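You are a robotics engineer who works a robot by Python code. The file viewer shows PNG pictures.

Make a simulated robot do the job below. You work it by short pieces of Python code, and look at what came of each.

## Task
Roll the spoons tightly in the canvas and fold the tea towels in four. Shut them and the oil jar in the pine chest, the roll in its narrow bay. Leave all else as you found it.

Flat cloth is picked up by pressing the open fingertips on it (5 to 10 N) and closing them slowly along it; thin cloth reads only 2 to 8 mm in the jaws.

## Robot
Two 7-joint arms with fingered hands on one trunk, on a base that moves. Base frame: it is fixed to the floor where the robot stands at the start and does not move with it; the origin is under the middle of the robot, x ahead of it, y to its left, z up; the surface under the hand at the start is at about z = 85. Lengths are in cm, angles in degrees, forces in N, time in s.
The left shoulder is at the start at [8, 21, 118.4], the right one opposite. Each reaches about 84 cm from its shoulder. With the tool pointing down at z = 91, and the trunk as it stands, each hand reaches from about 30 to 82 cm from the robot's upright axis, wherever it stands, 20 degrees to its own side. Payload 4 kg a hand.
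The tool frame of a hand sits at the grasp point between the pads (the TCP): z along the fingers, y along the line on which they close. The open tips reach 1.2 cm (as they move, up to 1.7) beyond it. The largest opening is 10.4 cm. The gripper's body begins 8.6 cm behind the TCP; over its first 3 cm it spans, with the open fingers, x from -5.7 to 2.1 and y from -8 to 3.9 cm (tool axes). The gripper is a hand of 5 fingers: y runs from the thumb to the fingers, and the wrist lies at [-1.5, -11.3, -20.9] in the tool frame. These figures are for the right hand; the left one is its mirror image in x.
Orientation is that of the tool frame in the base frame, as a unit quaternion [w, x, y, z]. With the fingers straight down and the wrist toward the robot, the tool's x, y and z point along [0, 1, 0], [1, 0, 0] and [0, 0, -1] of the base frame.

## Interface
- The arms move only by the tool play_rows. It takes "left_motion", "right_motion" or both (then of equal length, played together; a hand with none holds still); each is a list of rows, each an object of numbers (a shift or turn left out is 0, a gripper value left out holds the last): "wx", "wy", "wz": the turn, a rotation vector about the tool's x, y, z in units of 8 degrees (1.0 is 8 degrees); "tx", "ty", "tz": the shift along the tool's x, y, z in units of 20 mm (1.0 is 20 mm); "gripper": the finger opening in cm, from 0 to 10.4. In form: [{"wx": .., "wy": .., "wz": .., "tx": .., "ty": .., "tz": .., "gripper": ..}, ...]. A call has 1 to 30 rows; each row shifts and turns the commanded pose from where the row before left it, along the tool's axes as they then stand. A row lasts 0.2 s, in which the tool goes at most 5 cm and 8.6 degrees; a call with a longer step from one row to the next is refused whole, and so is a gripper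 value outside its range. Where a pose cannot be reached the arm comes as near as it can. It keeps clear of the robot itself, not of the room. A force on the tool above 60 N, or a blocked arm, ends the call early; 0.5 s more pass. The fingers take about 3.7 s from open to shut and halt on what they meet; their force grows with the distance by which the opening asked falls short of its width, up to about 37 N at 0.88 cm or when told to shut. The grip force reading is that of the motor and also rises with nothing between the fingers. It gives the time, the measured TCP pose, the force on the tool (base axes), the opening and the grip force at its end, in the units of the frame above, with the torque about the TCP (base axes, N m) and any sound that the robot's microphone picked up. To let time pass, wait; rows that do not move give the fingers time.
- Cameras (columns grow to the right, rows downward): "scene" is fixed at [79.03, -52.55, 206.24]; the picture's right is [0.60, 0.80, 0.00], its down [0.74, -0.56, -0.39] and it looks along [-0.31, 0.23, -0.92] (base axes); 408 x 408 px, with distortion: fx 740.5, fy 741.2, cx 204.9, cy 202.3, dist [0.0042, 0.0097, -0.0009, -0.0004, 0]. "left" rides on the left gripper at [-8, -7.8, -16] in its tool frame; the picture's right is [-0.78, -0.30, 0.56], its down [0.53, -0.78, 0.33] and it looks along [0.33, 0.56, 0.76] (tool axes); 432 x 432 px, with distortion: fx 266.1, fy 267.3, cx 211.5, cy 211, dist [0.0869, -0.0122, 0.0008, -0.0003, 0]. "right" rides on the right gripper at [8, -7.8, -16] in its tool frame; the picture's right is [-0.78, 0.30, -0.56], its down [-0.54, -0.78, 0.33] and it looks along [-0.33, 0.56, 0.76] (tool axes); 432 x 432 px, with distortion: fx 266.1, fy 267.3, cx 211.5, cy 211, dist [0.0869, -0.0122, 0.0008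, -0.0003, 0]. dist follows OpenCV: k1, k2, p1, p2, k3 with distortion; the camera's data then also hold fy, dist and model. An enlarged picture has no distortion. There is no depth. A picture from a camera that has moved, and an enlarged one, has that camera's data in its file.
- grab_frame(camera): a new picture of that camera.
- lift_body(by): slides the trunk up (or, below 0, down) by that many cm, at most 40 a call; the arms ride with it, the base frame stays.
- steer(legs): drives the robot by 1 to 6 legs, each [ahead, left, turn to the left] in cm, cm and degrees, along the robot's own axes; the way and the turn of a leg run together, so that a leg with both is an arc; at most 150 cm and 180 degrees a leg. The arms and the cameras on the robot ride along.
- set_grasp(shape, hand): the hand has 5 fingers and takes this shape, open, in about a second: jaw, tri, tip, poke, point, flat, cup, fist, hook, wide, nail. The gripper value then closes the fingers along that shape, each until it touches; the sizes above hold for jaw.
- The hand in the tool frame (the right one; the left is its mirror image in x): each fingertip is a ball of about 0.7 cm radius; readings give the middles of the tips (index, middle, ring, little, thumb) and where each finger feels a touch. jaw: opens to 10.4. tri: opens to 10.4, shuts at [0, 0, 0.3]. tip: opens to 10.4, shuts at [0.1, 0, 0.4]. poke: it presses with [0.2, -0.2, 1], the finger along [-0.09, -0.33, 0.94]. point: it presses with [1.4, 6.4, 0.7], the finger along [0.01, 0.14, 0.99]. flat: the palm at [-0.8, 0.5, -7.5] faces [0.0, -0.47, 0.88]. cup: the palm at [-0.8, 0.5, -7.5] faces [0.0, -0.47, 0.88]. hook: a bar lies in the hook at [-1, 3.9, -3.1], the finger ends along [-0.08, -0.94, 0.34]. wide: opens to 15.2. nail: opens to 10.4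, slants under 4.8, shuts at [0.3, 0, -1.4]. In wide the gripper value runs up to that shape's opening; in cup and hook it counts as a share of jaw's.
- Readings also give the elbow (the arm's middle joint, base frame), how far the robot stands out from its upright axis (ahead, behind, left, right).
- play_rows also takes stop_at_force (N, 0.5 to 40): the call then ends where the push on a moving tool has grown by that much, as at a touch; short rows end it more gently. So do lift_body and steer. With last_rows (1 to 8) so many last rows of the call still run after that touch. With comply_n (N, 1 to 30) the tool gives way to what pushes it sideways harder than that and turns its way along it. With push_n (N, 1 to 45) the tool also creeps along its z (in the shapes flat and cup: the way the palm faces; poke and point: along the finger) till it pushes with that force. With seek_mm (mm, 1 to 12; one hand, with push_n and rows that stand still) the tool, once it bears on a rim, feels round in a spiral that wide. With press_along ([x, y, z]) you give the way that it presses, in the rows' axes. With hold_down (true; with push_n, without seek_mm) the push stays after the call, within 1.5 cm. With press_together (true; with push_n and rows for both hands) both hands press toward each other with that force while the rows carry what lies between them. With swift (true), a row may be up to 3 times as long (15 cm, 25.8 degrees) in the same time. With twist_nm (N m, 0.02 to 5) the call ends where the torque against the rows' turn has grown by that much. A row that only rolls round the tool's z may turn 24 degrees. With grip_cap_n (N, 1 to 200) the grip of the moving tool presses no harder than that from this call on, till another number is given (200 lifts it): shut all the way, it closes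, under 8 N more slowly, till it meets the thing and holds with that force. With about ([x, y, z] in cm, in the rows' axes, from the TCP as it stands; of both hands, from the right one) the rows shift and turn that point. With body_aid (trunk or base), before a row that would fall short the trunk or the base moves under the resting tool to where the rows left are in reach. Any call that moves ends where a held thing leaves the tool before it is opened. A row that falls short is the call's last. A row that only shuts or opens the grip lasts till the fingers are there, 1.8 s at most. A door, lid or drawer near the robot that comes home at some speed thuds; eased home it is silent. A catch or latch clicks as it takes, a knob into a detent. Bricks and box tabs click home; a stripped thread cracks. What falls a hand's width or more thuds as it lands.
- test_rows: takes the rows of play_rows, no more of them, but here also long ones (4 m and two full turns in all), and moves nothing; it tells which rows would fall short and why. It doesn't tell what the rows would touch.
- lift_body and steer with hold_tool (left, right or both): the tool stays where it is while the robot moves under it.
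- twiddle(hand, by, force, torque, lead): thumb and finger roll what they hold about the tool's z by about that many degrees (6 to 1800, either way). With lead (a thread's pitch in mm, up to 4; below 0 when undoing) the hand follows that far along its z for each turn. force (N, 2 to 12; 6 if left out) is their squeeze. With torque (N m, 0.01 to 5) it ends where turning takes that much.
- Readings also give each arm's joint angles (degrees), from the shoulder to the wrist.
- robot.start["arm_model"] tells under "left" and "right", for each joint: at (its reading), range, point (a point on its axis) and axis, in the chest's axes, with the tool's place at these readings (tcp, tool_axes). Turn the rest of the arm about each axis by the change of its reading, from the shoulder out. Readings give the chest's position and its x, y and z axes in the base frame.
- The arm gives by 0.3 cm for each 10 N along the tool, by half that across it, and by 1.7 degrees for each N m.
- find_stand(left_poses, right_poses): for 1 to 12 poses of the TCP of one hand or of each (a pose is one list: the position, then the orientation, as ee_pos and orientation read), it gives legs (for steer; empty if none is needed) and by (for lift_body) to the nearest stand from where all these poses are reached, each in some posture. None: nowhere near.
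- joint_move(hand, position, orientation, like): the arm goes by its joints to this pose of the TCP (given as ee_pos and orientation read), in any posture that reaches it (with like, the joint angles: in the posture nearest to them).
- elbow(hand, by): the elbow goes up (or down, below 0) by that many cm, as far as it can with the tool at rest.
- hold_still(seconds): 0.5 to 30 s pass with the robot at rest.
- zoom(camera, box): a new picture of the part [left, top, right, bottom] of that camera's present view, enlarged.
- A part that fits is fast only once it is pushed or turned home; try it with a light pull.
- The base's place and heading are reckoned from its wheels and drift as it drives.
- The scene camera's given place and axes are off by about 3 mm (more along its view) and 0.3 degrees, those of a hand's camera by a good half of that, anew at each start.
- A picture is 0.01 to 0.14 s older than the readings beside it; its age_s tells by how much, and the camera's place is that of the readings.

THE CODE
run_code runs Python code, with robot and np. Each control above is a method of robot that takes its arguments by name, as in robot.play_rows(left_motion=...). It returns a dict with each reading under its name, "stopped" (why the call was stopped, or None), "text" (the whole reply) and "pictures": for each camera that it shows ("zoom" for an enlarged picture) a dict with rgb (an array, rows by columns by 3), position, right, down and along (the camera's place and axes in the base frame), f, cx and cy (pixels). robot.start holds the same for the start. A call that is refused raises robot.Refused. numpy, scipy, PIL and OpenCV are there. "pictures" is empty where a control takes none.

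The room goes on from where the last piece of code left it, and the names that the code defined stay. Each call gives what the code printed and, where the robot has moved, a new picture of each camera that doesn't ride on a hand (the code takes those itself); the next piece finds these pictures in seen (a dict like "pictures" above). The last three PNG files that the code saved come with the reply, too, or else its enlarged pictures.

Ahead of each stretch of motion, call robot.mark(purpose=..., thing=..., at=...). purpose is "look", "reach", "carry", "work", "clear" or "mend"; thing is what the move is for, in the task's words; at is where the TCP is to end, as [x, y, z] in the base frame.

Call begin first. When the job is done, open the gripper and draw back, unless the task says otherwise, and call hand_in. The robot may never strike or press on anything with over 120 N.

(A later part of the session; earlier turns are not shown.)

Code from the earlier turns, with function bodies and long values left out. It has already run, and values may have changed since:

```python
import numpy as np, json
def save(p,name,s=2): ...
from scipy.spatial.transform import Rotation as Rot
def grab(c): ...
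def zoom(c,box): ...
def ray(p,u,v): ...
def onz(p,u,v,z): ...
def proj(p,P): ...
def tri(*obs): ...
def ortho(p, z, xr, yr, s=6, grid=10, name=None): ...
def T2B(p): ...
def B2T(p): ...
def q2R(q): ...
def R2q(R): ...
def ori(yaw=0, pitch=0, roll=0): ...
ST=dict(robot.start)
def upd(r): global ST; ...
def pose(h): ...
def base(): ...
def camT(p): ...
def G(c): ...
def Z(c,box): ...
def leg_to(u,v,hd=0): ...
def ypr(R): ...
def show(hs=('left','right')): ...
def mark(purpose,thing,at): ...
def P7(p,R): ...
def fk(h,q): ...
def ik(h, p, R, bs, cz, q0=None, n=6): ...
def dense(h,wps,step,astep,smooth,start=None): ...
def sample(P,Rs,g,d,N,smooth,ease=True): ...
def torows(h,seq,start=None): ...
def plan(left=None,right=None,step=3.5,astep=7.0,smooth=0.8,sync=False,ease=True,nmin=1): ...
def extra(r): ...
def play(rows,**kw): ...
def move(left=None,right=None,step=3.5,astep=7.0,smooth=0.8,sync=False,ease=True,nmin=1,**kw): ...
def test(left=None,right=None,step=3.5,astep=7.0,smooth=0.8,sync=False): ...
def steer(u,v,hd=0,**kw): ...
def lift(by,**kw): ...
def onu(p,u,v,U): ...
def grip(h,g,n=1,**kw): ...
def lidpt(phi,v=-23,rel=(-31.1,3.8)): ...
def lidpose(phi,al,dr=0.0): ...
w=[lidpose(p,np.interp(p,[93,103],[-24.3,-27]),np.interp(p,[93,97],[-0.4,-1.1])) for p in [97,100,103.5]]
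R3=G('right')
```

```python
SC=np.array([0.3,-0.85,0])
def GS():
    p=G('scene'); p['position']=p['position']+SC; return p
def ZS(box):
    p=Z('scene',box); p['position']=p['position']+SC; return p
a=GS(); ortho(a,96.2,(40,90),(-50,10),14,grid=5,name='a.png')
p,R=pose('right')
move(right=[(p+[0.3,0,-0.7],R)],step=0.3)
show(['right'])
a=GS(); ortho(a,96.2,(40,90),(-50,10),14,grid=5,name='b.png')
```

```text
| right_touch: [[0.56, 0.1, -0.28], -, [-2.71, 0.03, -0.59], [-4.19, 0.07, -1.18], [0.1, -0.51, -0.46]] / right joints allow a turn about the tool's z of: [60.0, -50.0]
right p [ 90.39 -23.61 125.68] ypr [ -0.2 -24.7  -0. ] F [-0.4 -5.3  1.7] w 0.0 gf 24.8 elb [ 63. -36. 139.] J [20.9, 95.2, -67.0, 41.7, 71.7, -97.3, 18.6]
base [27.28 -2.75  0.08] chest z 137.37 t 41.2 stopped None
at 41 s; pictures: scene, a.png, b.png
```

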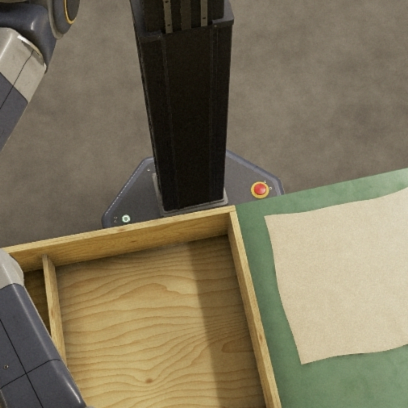

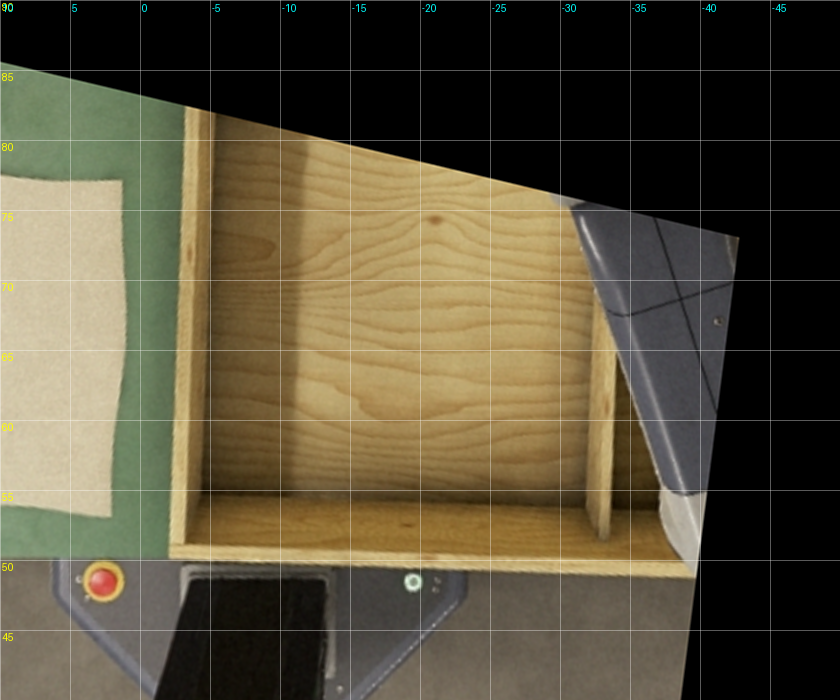

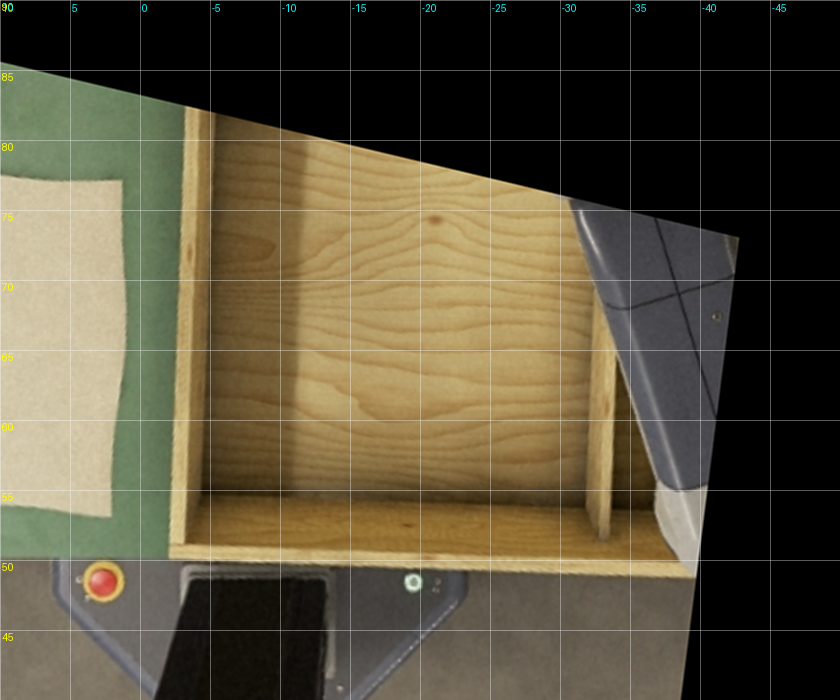

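```python
HNG=np.array([83.2,96.0])
def arc_from_here(h,dphis,dal):
    p,R=pose(h); bar=p-0.9*R[:,2]; out=[]
    c=np.array([HNG[0],bar[1],HNG[1]])
    for dp,da in zip(dphis,dal):
        b=c+Rot.from_euler('y',dp,degrees=True).apply(bar-c); Q=Rot.from_euler('y',-da,degrees=True).as_matrix()@R
        out.append((b+0.9*Q[:,2]+[0,-0.015*dp,0],Q))
    return out
w=arc_from_here('right',[2,4,6,8],[-0.5,-1,-1.5,-2])
test(right=w,step=1)
move(right=w,step=0.4,smooth=0,stop_at_force=6)
show(['right'])
```

```text
TEST every row is in reach
right fingertips at the last pose, as now bent (base frame): [[77.2, -58.9, 123.3], [76.4, -60.3, 123.5], [76.0, -62.0, 123.7], [76.0, -63.7, 124.7], [76.3, -59.1, 123.8]]
  | right_touch: [[0.72, 0.35, -1.08], -, [-2.68, 0.16, -0.7], [-4.37, 0.13, -1.19], [0.11, -0.4, -0.43]] / right joints allow a turn about the tool's z of: [30.0, -10.0]
right p [ 94.59 -23.72 124.33] ypr [ -0.7 -26.4  -0.2] F [ 0.5 -4.4  2.8] w 0.0 gf 25.4 elb [ 64. -29. 141.] J [7.4, 98.3, -68.2, 12.9, 69.3, -92.2, 5.3]
base [27.28 -2.75  0.08] chest z 137.36 t 44.1 stopped None
at 44 s; pictures: scene
```

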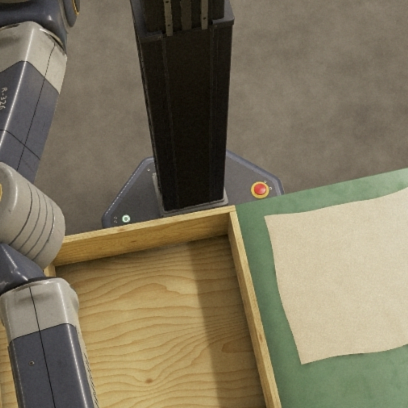

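```python
save(G('right'),'a.png')
steer(31.5,-3,0,hold_tool='right')
show(['right'])
w=arc_from_here('right',[2,4,6],[-1,-2,-3])
test(right=w,step=1)
mark('work','pine chest',w[-1][0])
move(right=w,step=0.4,smooth=0,stop_at_force=6)
show(['right']); save(G('right'),'b.png')
```

```text
| right_touch: [[0.73, 0.42, -1.14], -, [-2.65, 0.07, -0.73], [-4.26, 0.08, -1.31], [0.1, -0.42, -0.38]]
right p [ 94.41 -23.73 124.38] ypr [ -0.7 -26.4  -0.3] F [ 1.3 -2.6  2.3] w 0.0 gf 24.8 elb [ 67. -36. 139.] J [19.8, 94.3, -67.9, 40.0, 71.7, -97.3, 18.4]
base [31.57 -2.86 -0.32] chest z 137.38 t 45.8 stopped None
TEST every row is in reach
right fingertips at the last pose, as now bent (base frame): [[79.9, -60.4, 122.6], [79.2, -61.8, 122.9], [78.6, -63.4, 123.0], [79.0, -65.3, 123.9], [79.1, -60.7, 123.1]]
  | right_touch: [[0.55, 0.18, -0.31], -, [-2.69, 0.06, -0.57], [-4.3, 0.18, -1.08], [0.15, -0.38, -0.54]] / right joints allow a turn about the tool's z of: [50.0, -40.0] / stopped in row 5 (right hand): the force on the tool changed by as much as was asked; the commanded pose now lies on the row's line, as far along as the tool got
STOPPED stopped in row 5 (right hand): the force on the tool changed by as much as was asked; the commanded pose now lies on the row's line, as far along as the tool got
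right p [ 95.47 -23.8  124.15] ypr [ -0.3 -27.7  -0.5] F [-2.8 -0.8 -9.1] w 0.0 gf 24.9 elb [ 67. -35. 139.] J [16.6, 95.1, -68.0, 33.3, 71.1, -97.2, 14.7]
base [31.57 -2.87 -0.32] chest z 137.37 t 47.3 stopped stopped in row 5 (right hand): the force on the tool changed by as much as was asked; the commanded pose now lies on the row's line, as far along as the tool got
at 47 s; pictures: scene, a.png, b.png
```

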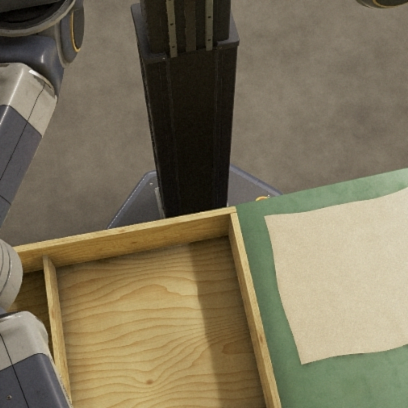

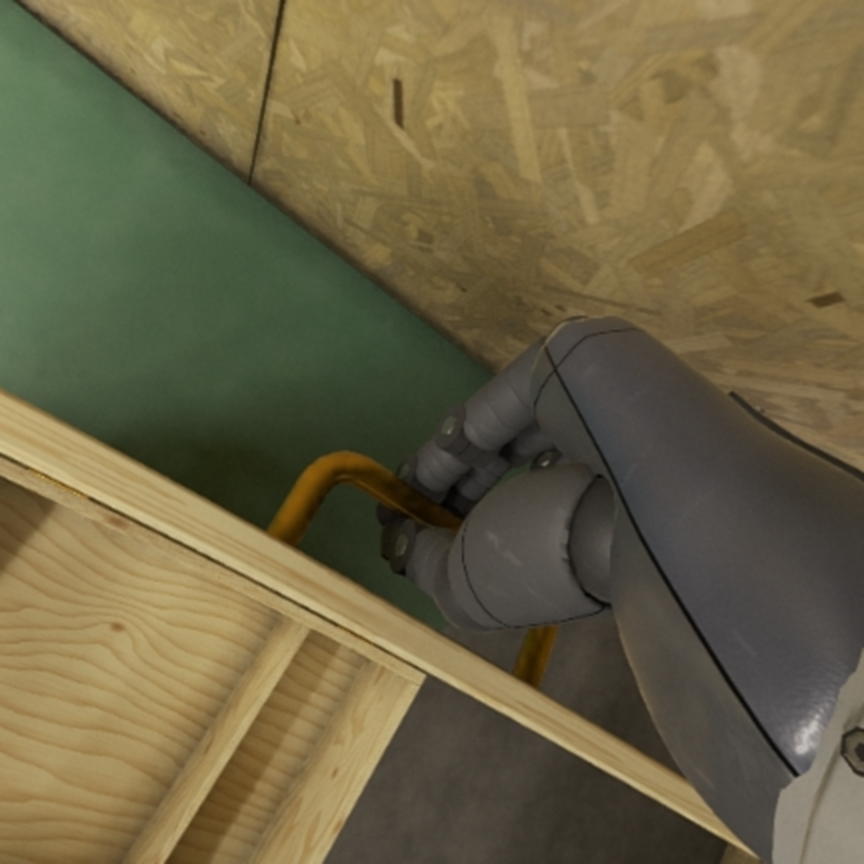

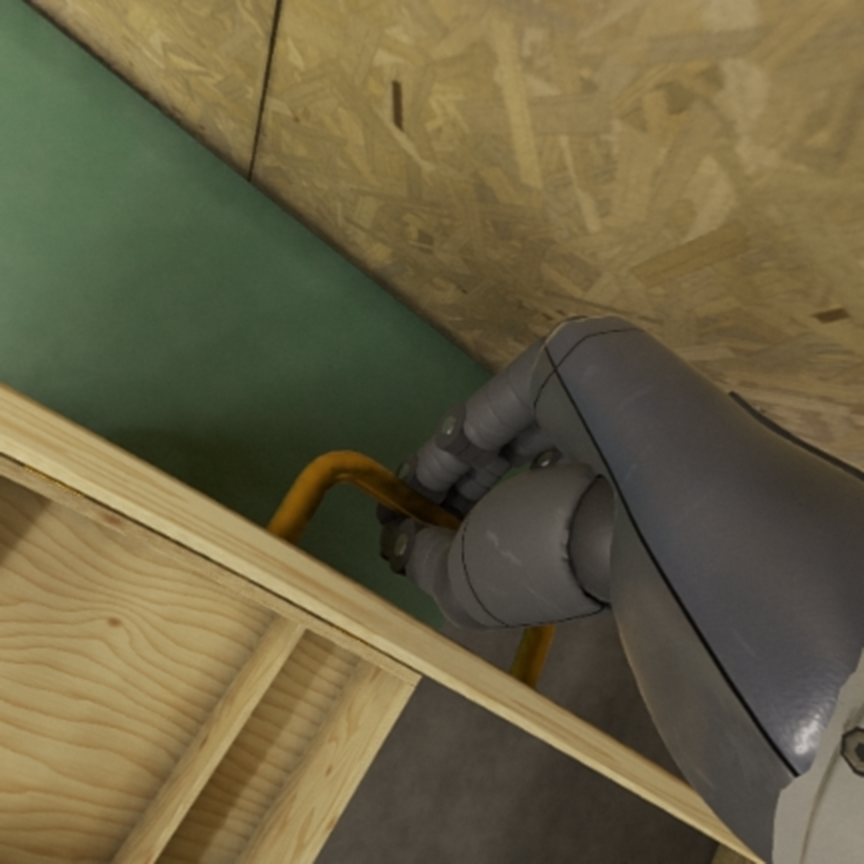

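```python
R4=G('right'); zz=Z('right',[120,260,260,400]); save(zz,'a.png',2)
print('corner',onz(R4,418/2,681/2,96.2))
a=GS(); ortho(a,96.2,(40,90),(-50,10),14,grid=5,name='b.png')
r=upd(robot.hold_still(seconds=0.5)); show(['right'])
```

```text
corner [ 82.52 -45.59  96.2 ]
right p [ 95.4  -23.81 124.17] ypr [ -0.3 -27.7  -0.5] F [-2.4 -0.3 -8.8] w 0.0 gf 25.2 elb [ 67. -35. 139.] J [16.6, 95.0, -68.0, 33.4, 71.1, -97.2, 14.7]
base [31.57 -2.87 -0.32] chest z 137.38 t 47.8 stopped None
at 48 s; pictures: scene, a.png, b.png
```

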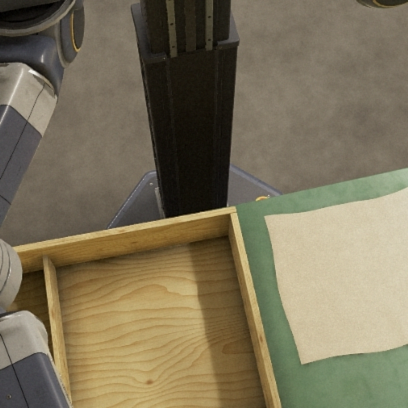

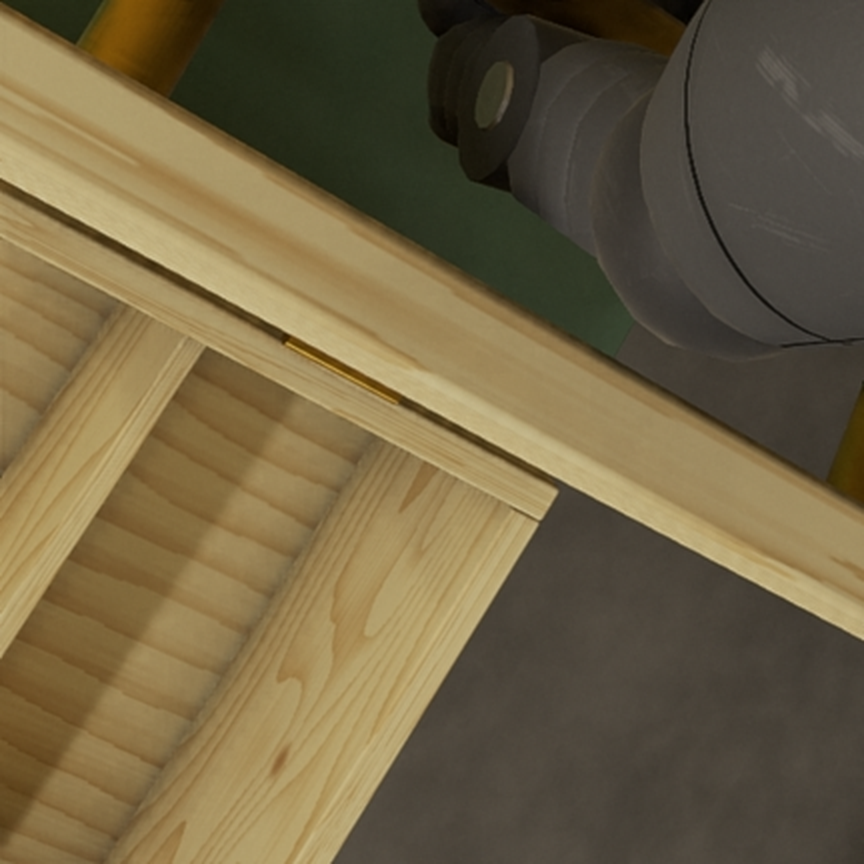

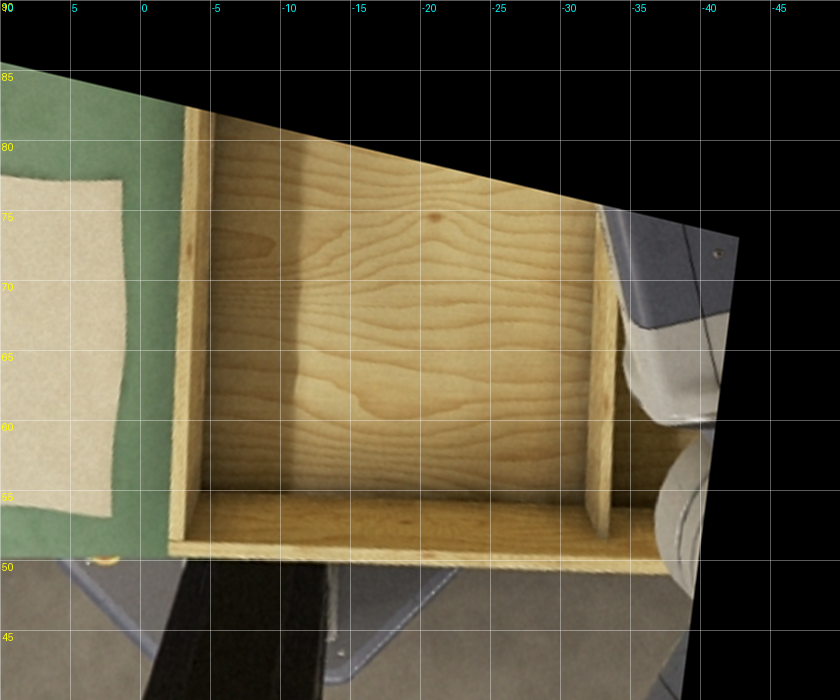

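```python
p,R=pose('right'); LIDGRIP=(p.copy(),R.copy(),base(),ST['chest position'][2],ST['right_joint angles'])
def lidedge(c):
    pass
mark('clear','pine chest',p+[0.5,0,-0.4])
move(right=[(p+0.35*R[:,2],R),(p+0.35*R[:,2]+0.5*R[:,1],R,1.8)],step=0.2,smooth=0)
show(['right']); print(ST['right_fingertips'])
R5=G('right'); save(R5,'a.png'); 
```

```text
| right_touch: [-, -, -, -, [0.09, -4.11, -3.85]] / right joints allow a turn about the tool's z of: [50.0, -40.0]
right p [ 95.61 -23.78 123.49] ypr [ -0.9 -27.8  -0.6] F [ 0.2 -0.5 -0.1] w 1.74 gf 0.1 elb [ 68. -34. 139.] J [16.4, 94.4, -68.0, 32.9, 70.6, -96.4, 14.9]
base [31.57 -2.87 -0.32] chest z 137.38 t 50.2 stopped None
[[0.62, 1.53, 0.33], [-1.11, 1.54, 0.41], [-2.7, 1.57, -0.04], [-4.24, 1.88, -1.28], [0.01, -1.71, 0.26]]
at 50 s; pictures: scene, a.png
```

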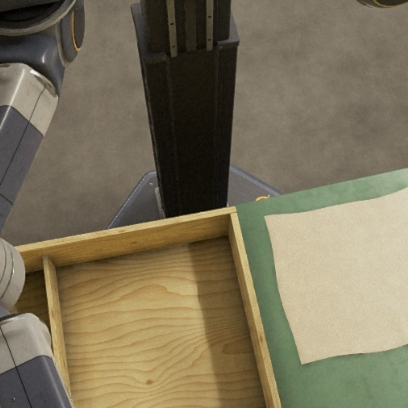

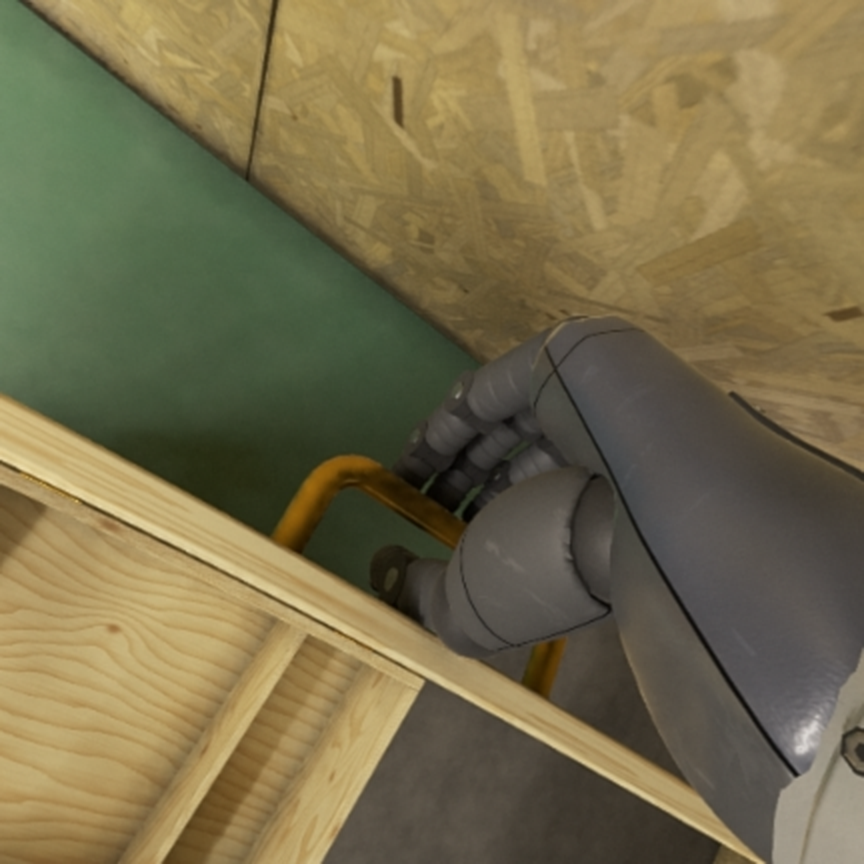

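```python
w=arc_from_here('right',[2,4],[-1.5,-3])
test(right=w,step=1)
mark('work','pine chest',w[-1][0])
move(right=w,step=0.4,smooth=0,stop_at_force=5)
show(['right']); R5=G('right'); save(R5,'a.png')
```

```text
TEST every row is in reach
right fingertips at the last pose, as now bent (base frame): [[80.9, -60.9, 121.4], [80.3, -62.4, 121.4], [79.8, -64.0, 121.7], [80.0, -65.7, 122.7], [78.2, -60.3, 123.1]]
  | right_touch: [-, -, -, -, [-0.04, -1.85, -1.38]] / right joints allow a turn about the tool's z of: [30.0, -20.0] / stopped in row 6 (right hand): the force on the tool changed by as much as was asked; the commanded pose now lies on the row's line, as far along as the tool got
STOPPED stopped in row 6 (right hand): the force on the tool changed by as much as was asked; the commanded pose now lies on the row's line, as far along as the tool got
right p [ 96.55 -23.74 122.98] ypr [ -0.6 -29.7  -0.3] F [-3.   1.7 -0.7] w 1.91 gf 0.1 elb [ 68. -32. 140.] J [11.0, 95.5, -68.2, 21.3, 70.1, -95.7, 9.3]
base [31.56 -2.87 -0.32] chest z 137.38 t 52.0 stopped stopped in row 6 (right hand): the force on the tool changed by as much as was asked; the commanded pose now lies on the row's line, as far along as the tool got
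at 52 s; pictures: scene, a.png
```

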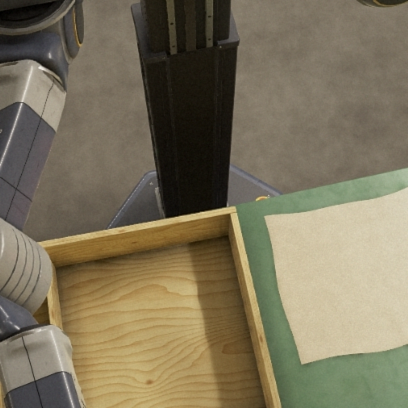

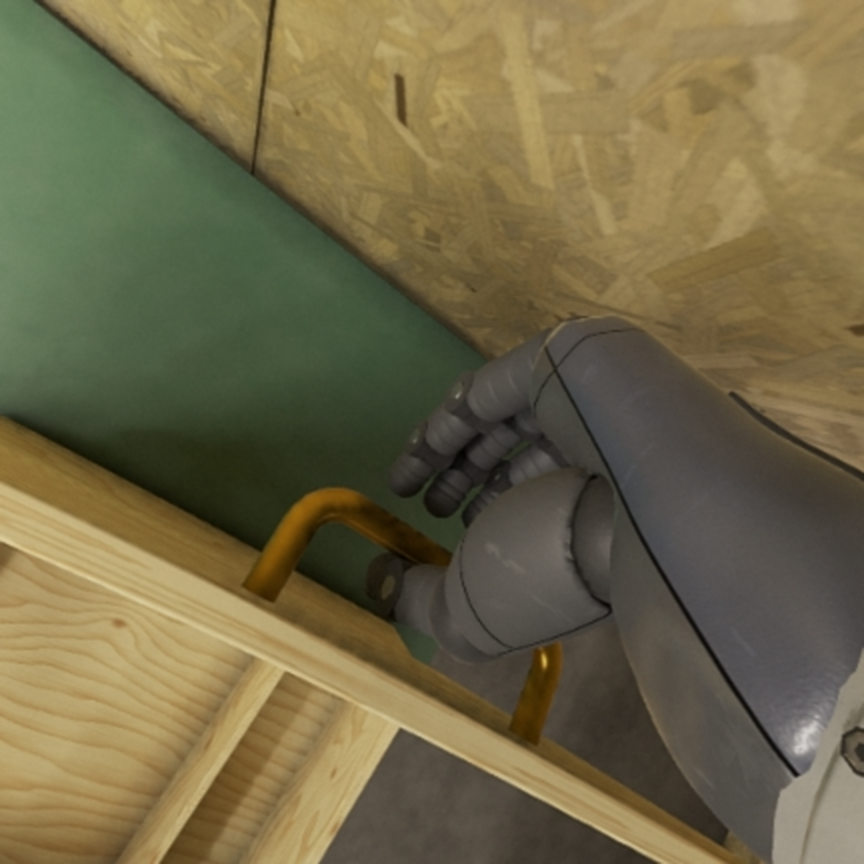

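```python
p,R=pose('right')
BAR_OPEN=p-1.35*R[:,1]-1.25*R[:,2]; print('bar',BAR_OPEN)
w=[(p+[-0.35,0,0.4],ori(-0.6,-29.3),2.2),(p+[-0.3,0,2.2],ori(-0.6,-28)),(p+[0.6,0,6.5],ori(0,-21)),(p+[0.2,0,10],ori(0,-14))]
test(right=w,step=1)
mark('clear','pine chest',w[-1][0])
move(right=w,step=0.9,astep=3,smooth=0.4)
show(['right']); R6=G('right'); save(R6,'a.png')
```

```text
bar [ 96.   -23.73 124.73]
TEST every row is in reach
right fingertips at the last pose, as now bent (base frame): [[80.7, -60.7, 132.2], [80.1, -62.3, 132.2], [79.5, -63.8, 132.6], [79.3, -65.5, 133.8], [77.4, -59.9, 133.1]]
  | right joints allow a turn about the tool's z of: [60.0, -50.0]
right p [ 96.87 -23.74 132.92] ypr [ -0.2 -14.1   0.1] F [ 0.  -0.5  0.1] w 2.26 gf 0.1 elb [ 66. -37. 143.] J [21.3, 101.4, -63.6, 42.4, 70.0, -94.3, 18.9]
base [31.57 -2.87 -0.32] chest z 137.49 t 55.0 stopped None
at 55 s; pictures: scene, a.png
```

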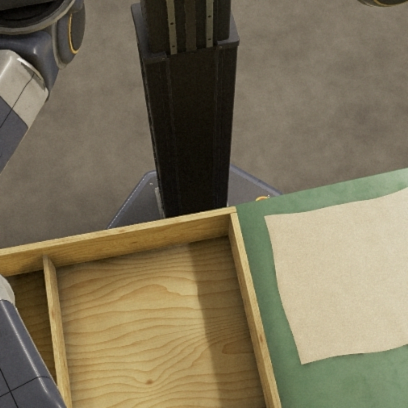

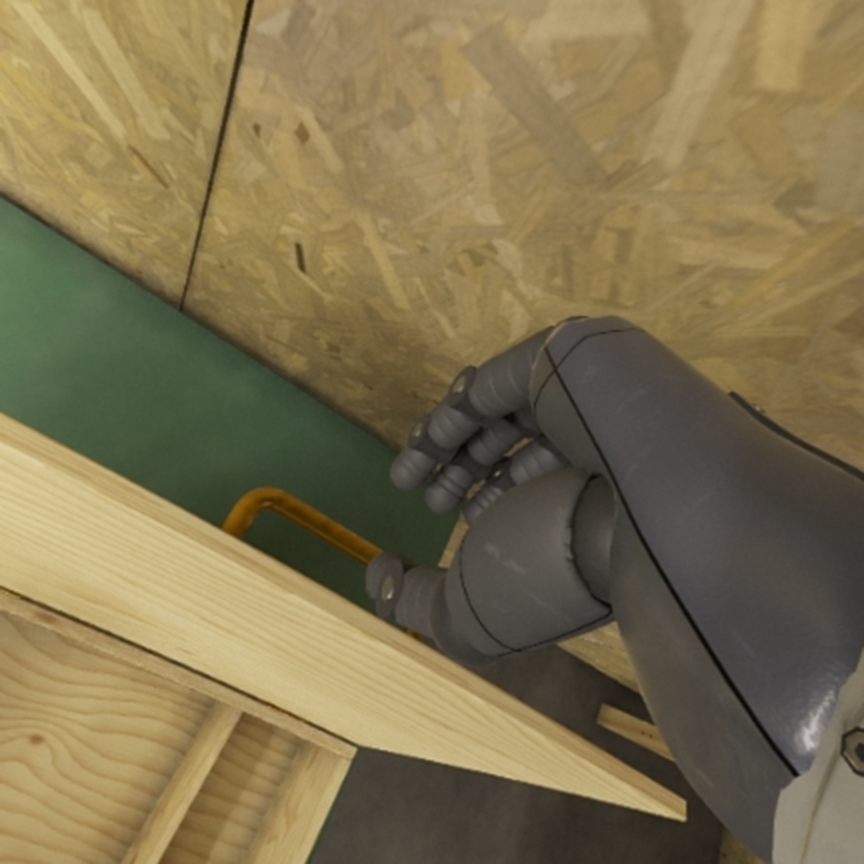

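```python
wr=[([88,-22,134],ori(5,-6),4.0),([70,-8,126],ori(50,0))]
wl=[([80,29,128],ori(0,0),4.0)]
test(left=wl,right=wr)
mark('reach','spoons',[62,43,115])
move(left=wl,right=wr)
show()
a=GS(); ortho(a,96.2,(40,90),(-50,10),14,grid=5,name='c.png')
L3=G('left');R3=G('right'); save(L3,'a.png');save(R3,'b.png')
```

```text
TEST every row is in reach
left fingertips at the last pose, as now bent (base frame): [[89.9, -8.5, 127.7], [90.7, -6.9, 127.6], [91.5, -5.4, 128.0], [91.8, -3.9, 129.9], [79.5, -3.2, 127.8]]
right fingertips at the last pose, as now bent (base frame): [[62.2, -34.2, 125.6], [63.0, -35.7, 125.6], [63.7, -37.2, 126.0], [64.5, -38.4, 127.3], [59.1, -36.4, 125.7]]
  | left joints allow a turn about the tool's z of: [110.0, -50.0] / right joints allow a turn about the tool's z of: [90.0, -140.0]
left p [ 79.97  29.06 127.99] ypr [-0.1 -0.1  0.1] F [-2.   0.9  1.2] w 3.97 gf 0.0 elb [ 47.  47. 136.] J [72.9, 89.5, -63.6, 104.6, 77.1, -83.7, 29.8]
right p [ 70.04  -8.11 126.04] ypr [49.9 -0.3  0.1] F [-0.2 -1.5  0.6] w 3.89 gf 0.0 elb [ 62. -44. 132.] J [37.6, 81.0, -59.0, 119.2, 79.5, -88.8, 26.2]
base [31.57 -2.87 -0.32] chest z 137.41 t 58.4 stopped None
at 58 s; pictures: scene, c.png, a.png, b.png
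```

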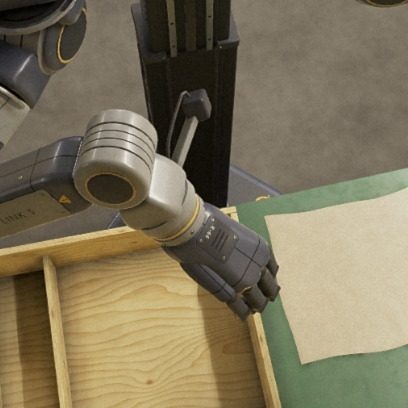

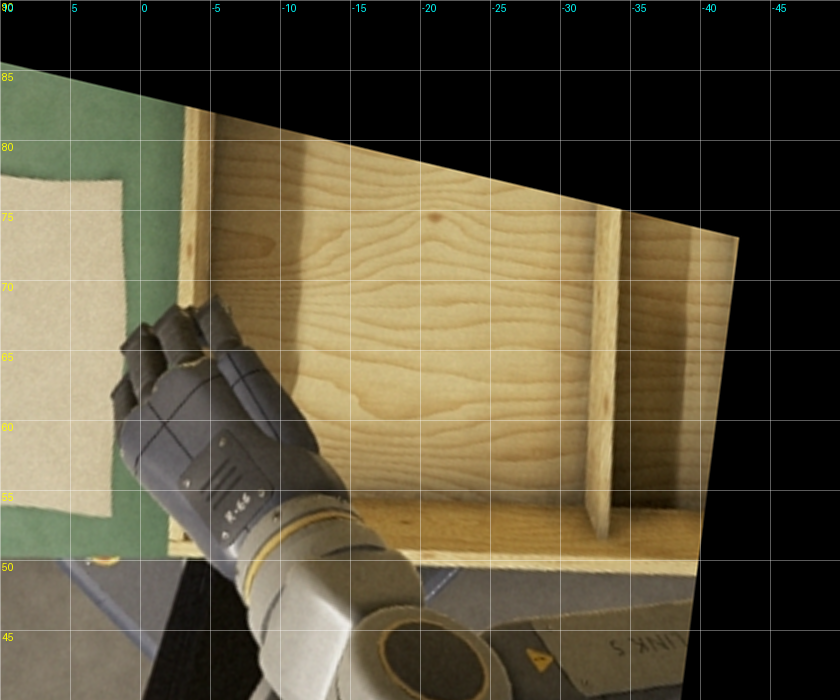

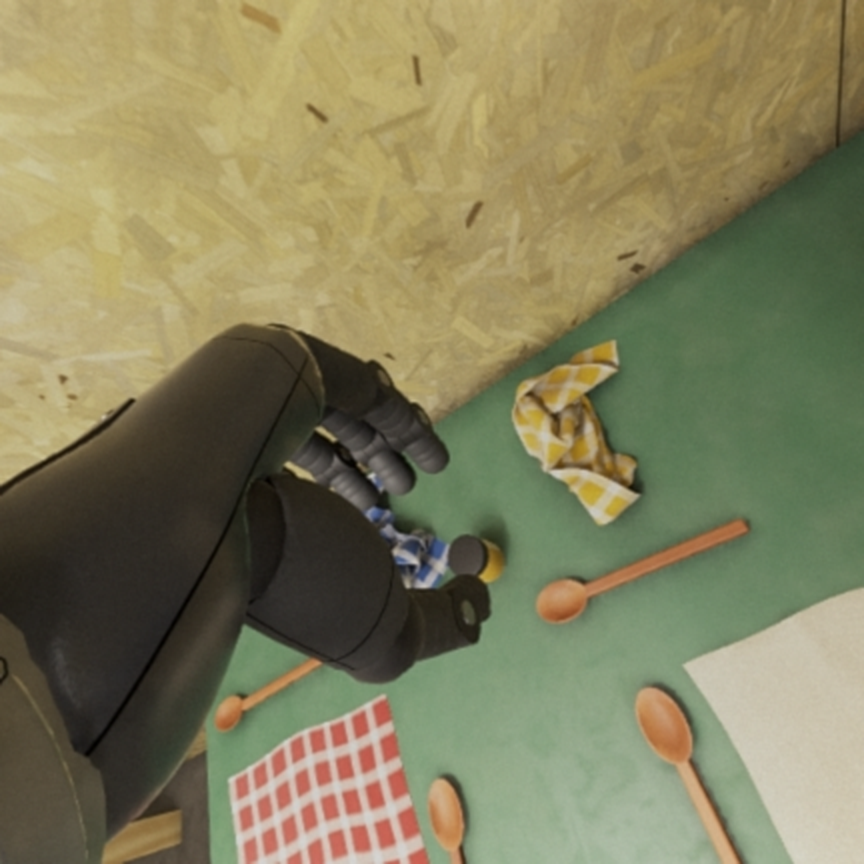

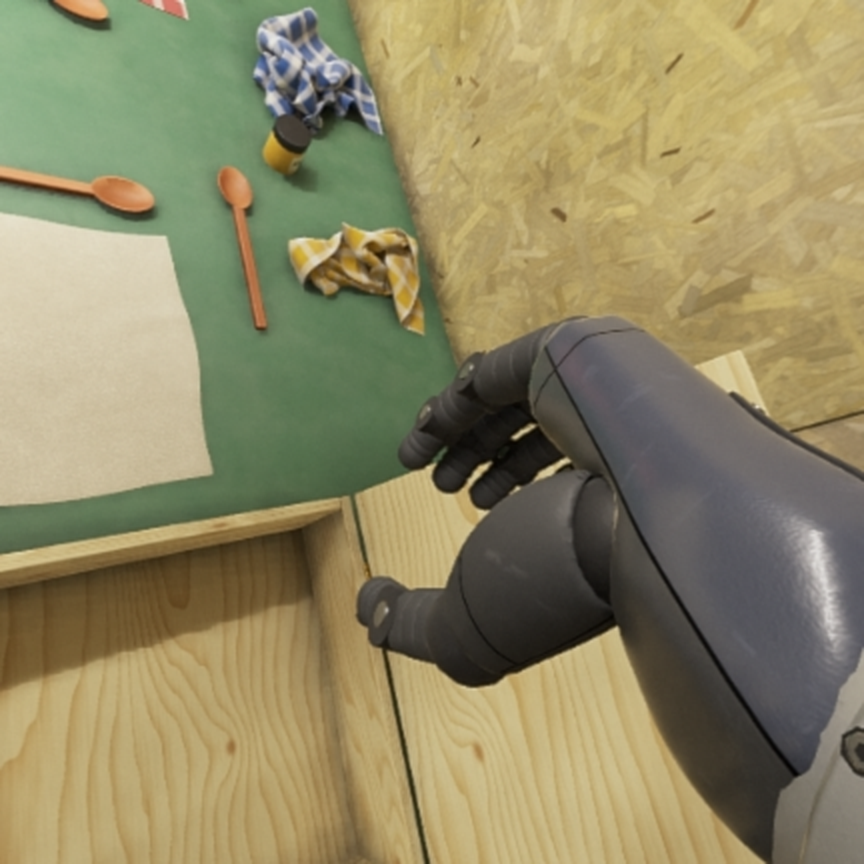

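```python
za=Z('left',[250,230,390,370]); save(za,'c.png')
steer(25,48,0)
lift(-12)
show()
L4=G('left');R4=G('right'); save(L4,'a.png');save(R4,'b.png')
```

```text
left p [ 71.76  81.03 116.06] ypr [1.1 0.1 0.1] F [-0.2 -0.4  2.4] w 3.97 gf 0.1 elb [ 38.  98. 124.] J [72.8, 89.4, -63.7, 104.7, 77.0, -83.8, 29.9]
right p [ 62.59  43.69 114.1 ] ypr [51.2 -0.3  0.1] F [-0.4 -0.4 -0.4] w 3.89 gf 0.1 elb [ 55.   8. 120.] J [37.6, 80.7, -58.9, 119.3, 79.3, -88.9, 26.0]
base [23.78 47.94  1.08] chest z 125.54 t 63.9 stopped None
at 64 s; pictures: scene, c.png, a.png, b.png
```

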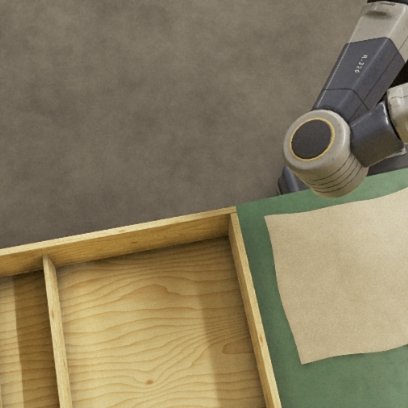

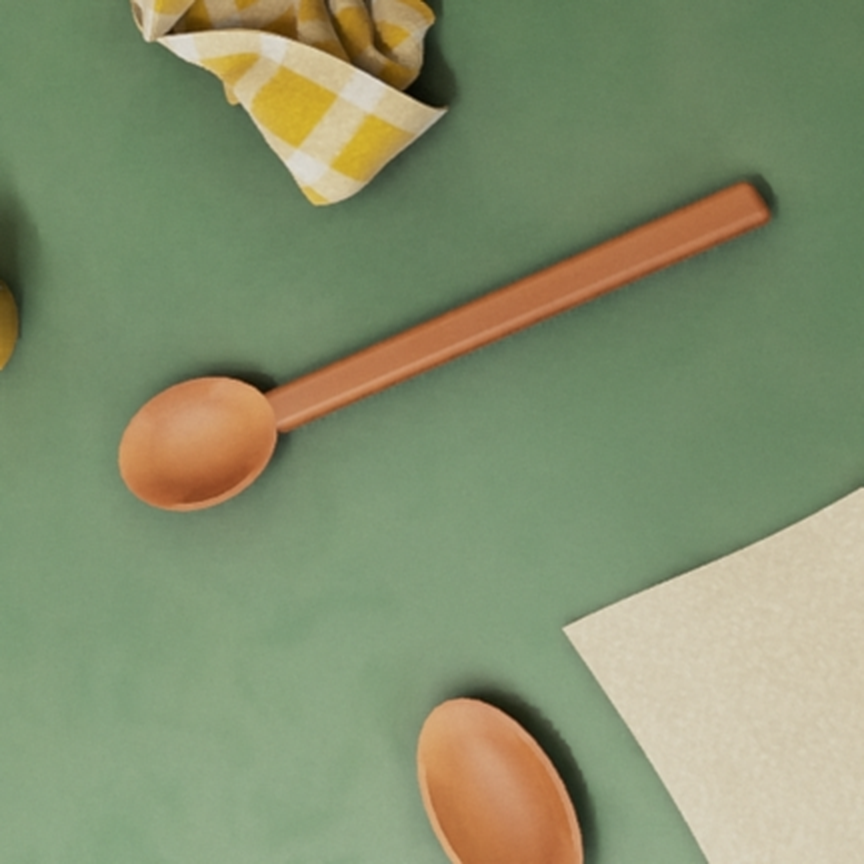

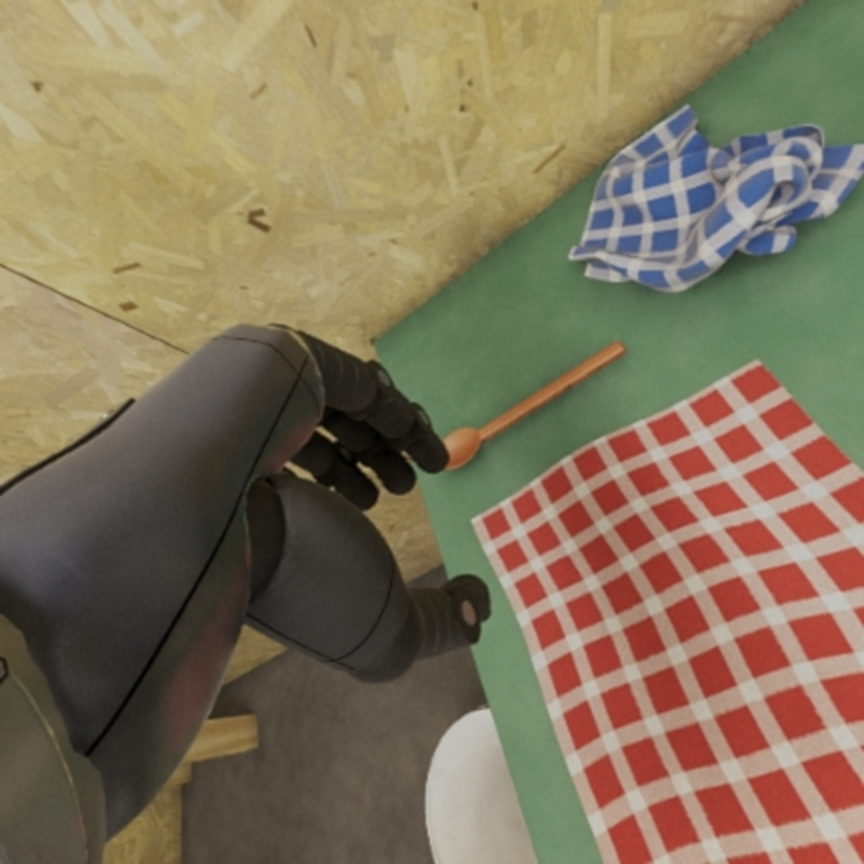

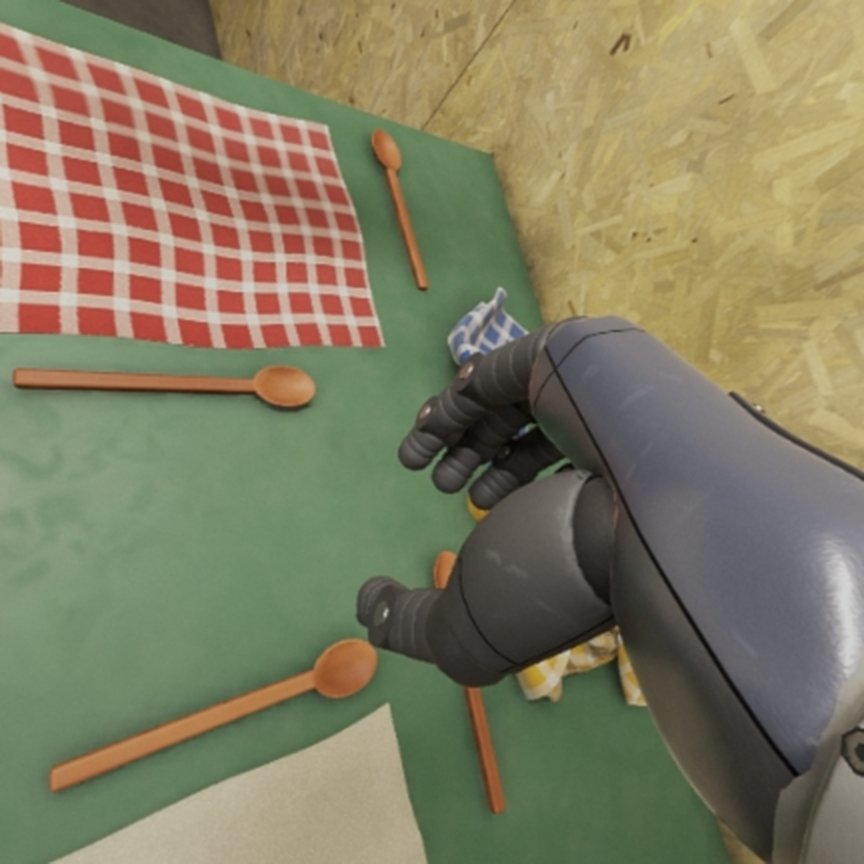

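```python
ortho(R4,85.8,(45,115),(15,100),11,grid=5,name='a.png')
ortho(L4,85.8,(45,115),(15,100),11,grid=5,name='b.png')
print('red far right',tri((L4,759/2,361/2),(R4,385/2,346/2)))
print('red far left',tri((L4,471/2,520/2),(R4,328/2,124/2)))
print('table corner',tri((L4,374/2,342/2),(R4,494/2,153/2)))
print('sp3 end',tri((L4,620/2,345/2),(R4,422/2,286/2)))
print('canvas far left',onz(R4,389/2,703/2,85))
zc=Z('right',[80,140,180,240]); save(zc,'c.png')
```

```text
red far right (array([84.34, 64.54, 85.88]), [0.01, 0.01])
red far left (array([83.76, 91.94, 87.03]), [0.06, 0.06])
table corner (array([112.13,  96.09,  86.78]), [0.34, 0.34])
sp3 end (array([91.7 , 72.18, 86.53]), [0.19, 0.19])
canvas far left [75.87 31.17 85.  ]
at 64 s; pictures: a.png, b.png, c.png
```

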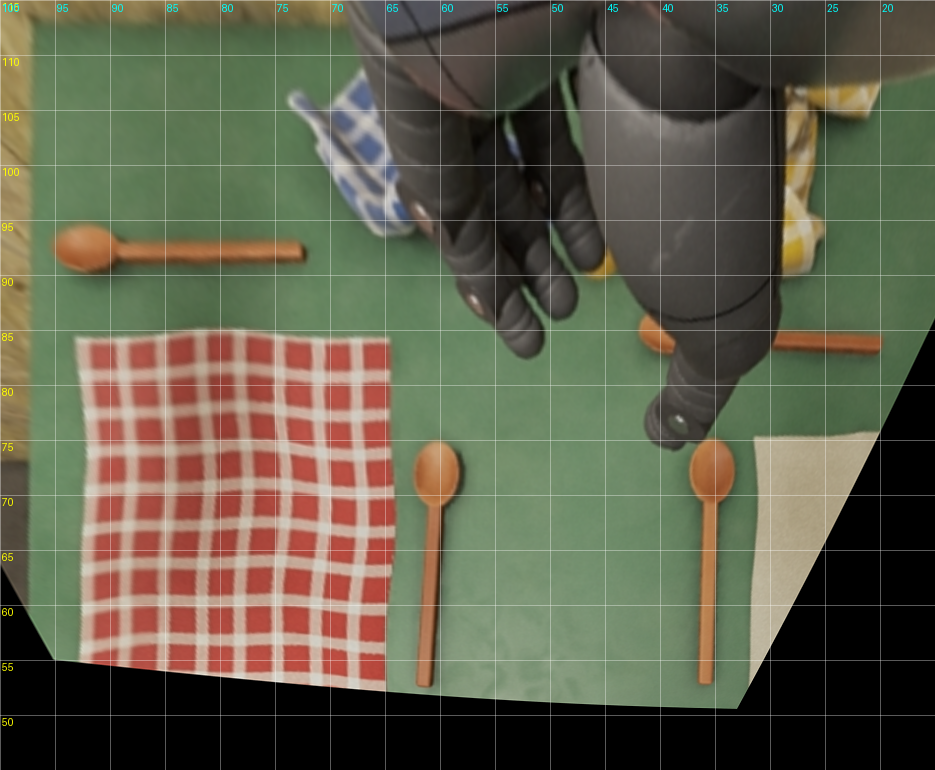

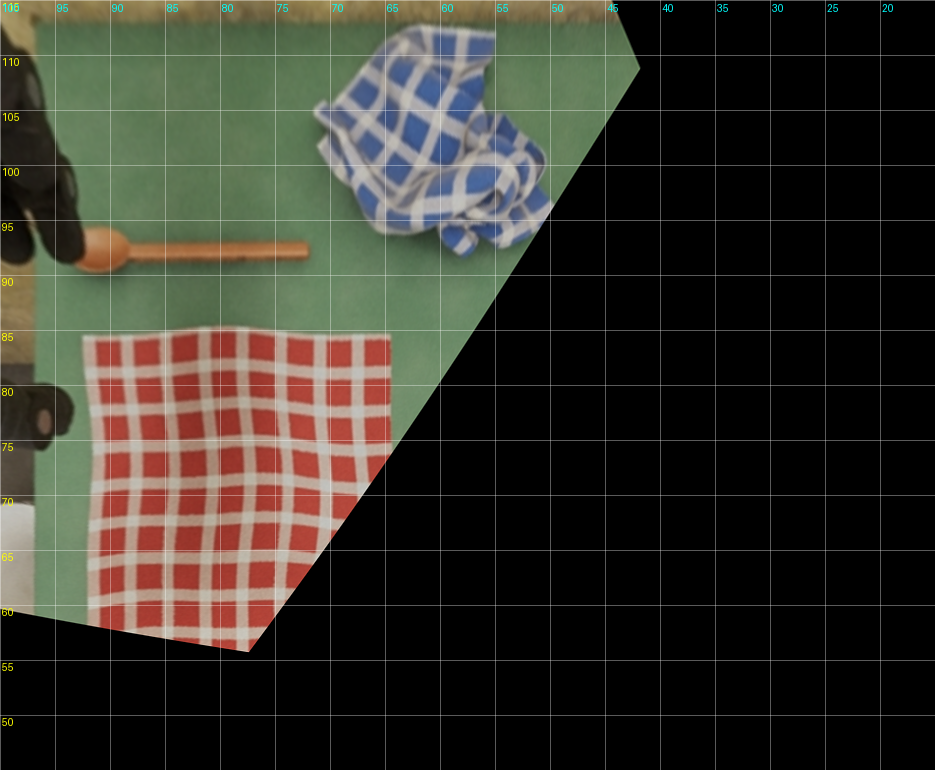

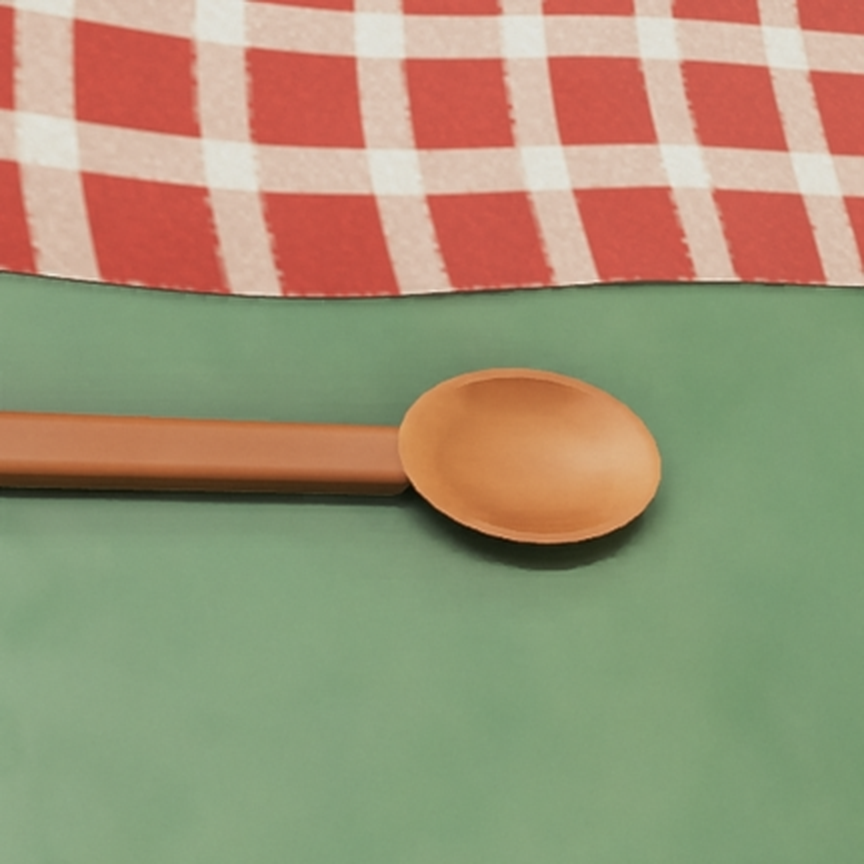

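```python
wl=[([90,83.5,100],ori(0,8),3.5),([91.5,83.7,92],ori(0,8))]
wr=[([64.2,59.5,101],ori(87,0),3.5),([64.2,60.85,92],ori(87,0))]
test(left=wl+[([92.2,83.7,86.2],ori(0,8))],right=wr+[([64.2,60.85,86.2],ori(87,0))])
mark('reach','spoons',[91.5,83.7,92])
move(left=wl,right=wr)
show()
L5=G('left');R5=G('right'); save(L5,'a.png');save(R5,'b.png')
```

```text
TEST every row is in reach
left fingertips at the last pose, as now bent (base frame): [[120.3, 38.0, 86.1], [121.0, 39.6, 86.1], [121.6, 41.0, 86.5], [122.3, 42.4, 87.7], [115.5, 40.7, 85.5]]
right fingertips at the last pose, as now bent (base frame): [[83.9, 32.6, 85.7], [85.4, 31.9, 85.7], [86.9, 31.2, 86.1], [88.3, 30.7, 87.4], [82.0, 27.5, 85.8]]
  | left joints allow a turn about the tool's z of: [60.0, -100.0] / right joints allow a turn about the tool's z of: [190.0, -140.0]
left p [91.51 83.74 91.96] ypr [-0.1  7.9  0. ] F [-0.6 -0.3  1.9] w 3.45 gf 0.0 elb [ 48.  91. 113.] J [48.7, 65.9, -80.3, 58.9, 55.7, -41.0, 12.3]
right p [64.22 60.94 91.87] ypr [87.1 -0.1  0.2] F [ 0.3 -1.   0. ] w 3.65 gf 0.1 elb [ 57.  20. 110.] J [11.4, 59.1, -82.5, 85.3, 69.3, -58.3, -18.1]
base [23.78 47.94  1.08] chest z 125.44 t 67.0 stopped None
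at 67 s; pictures: scene, a.png, b.png
```

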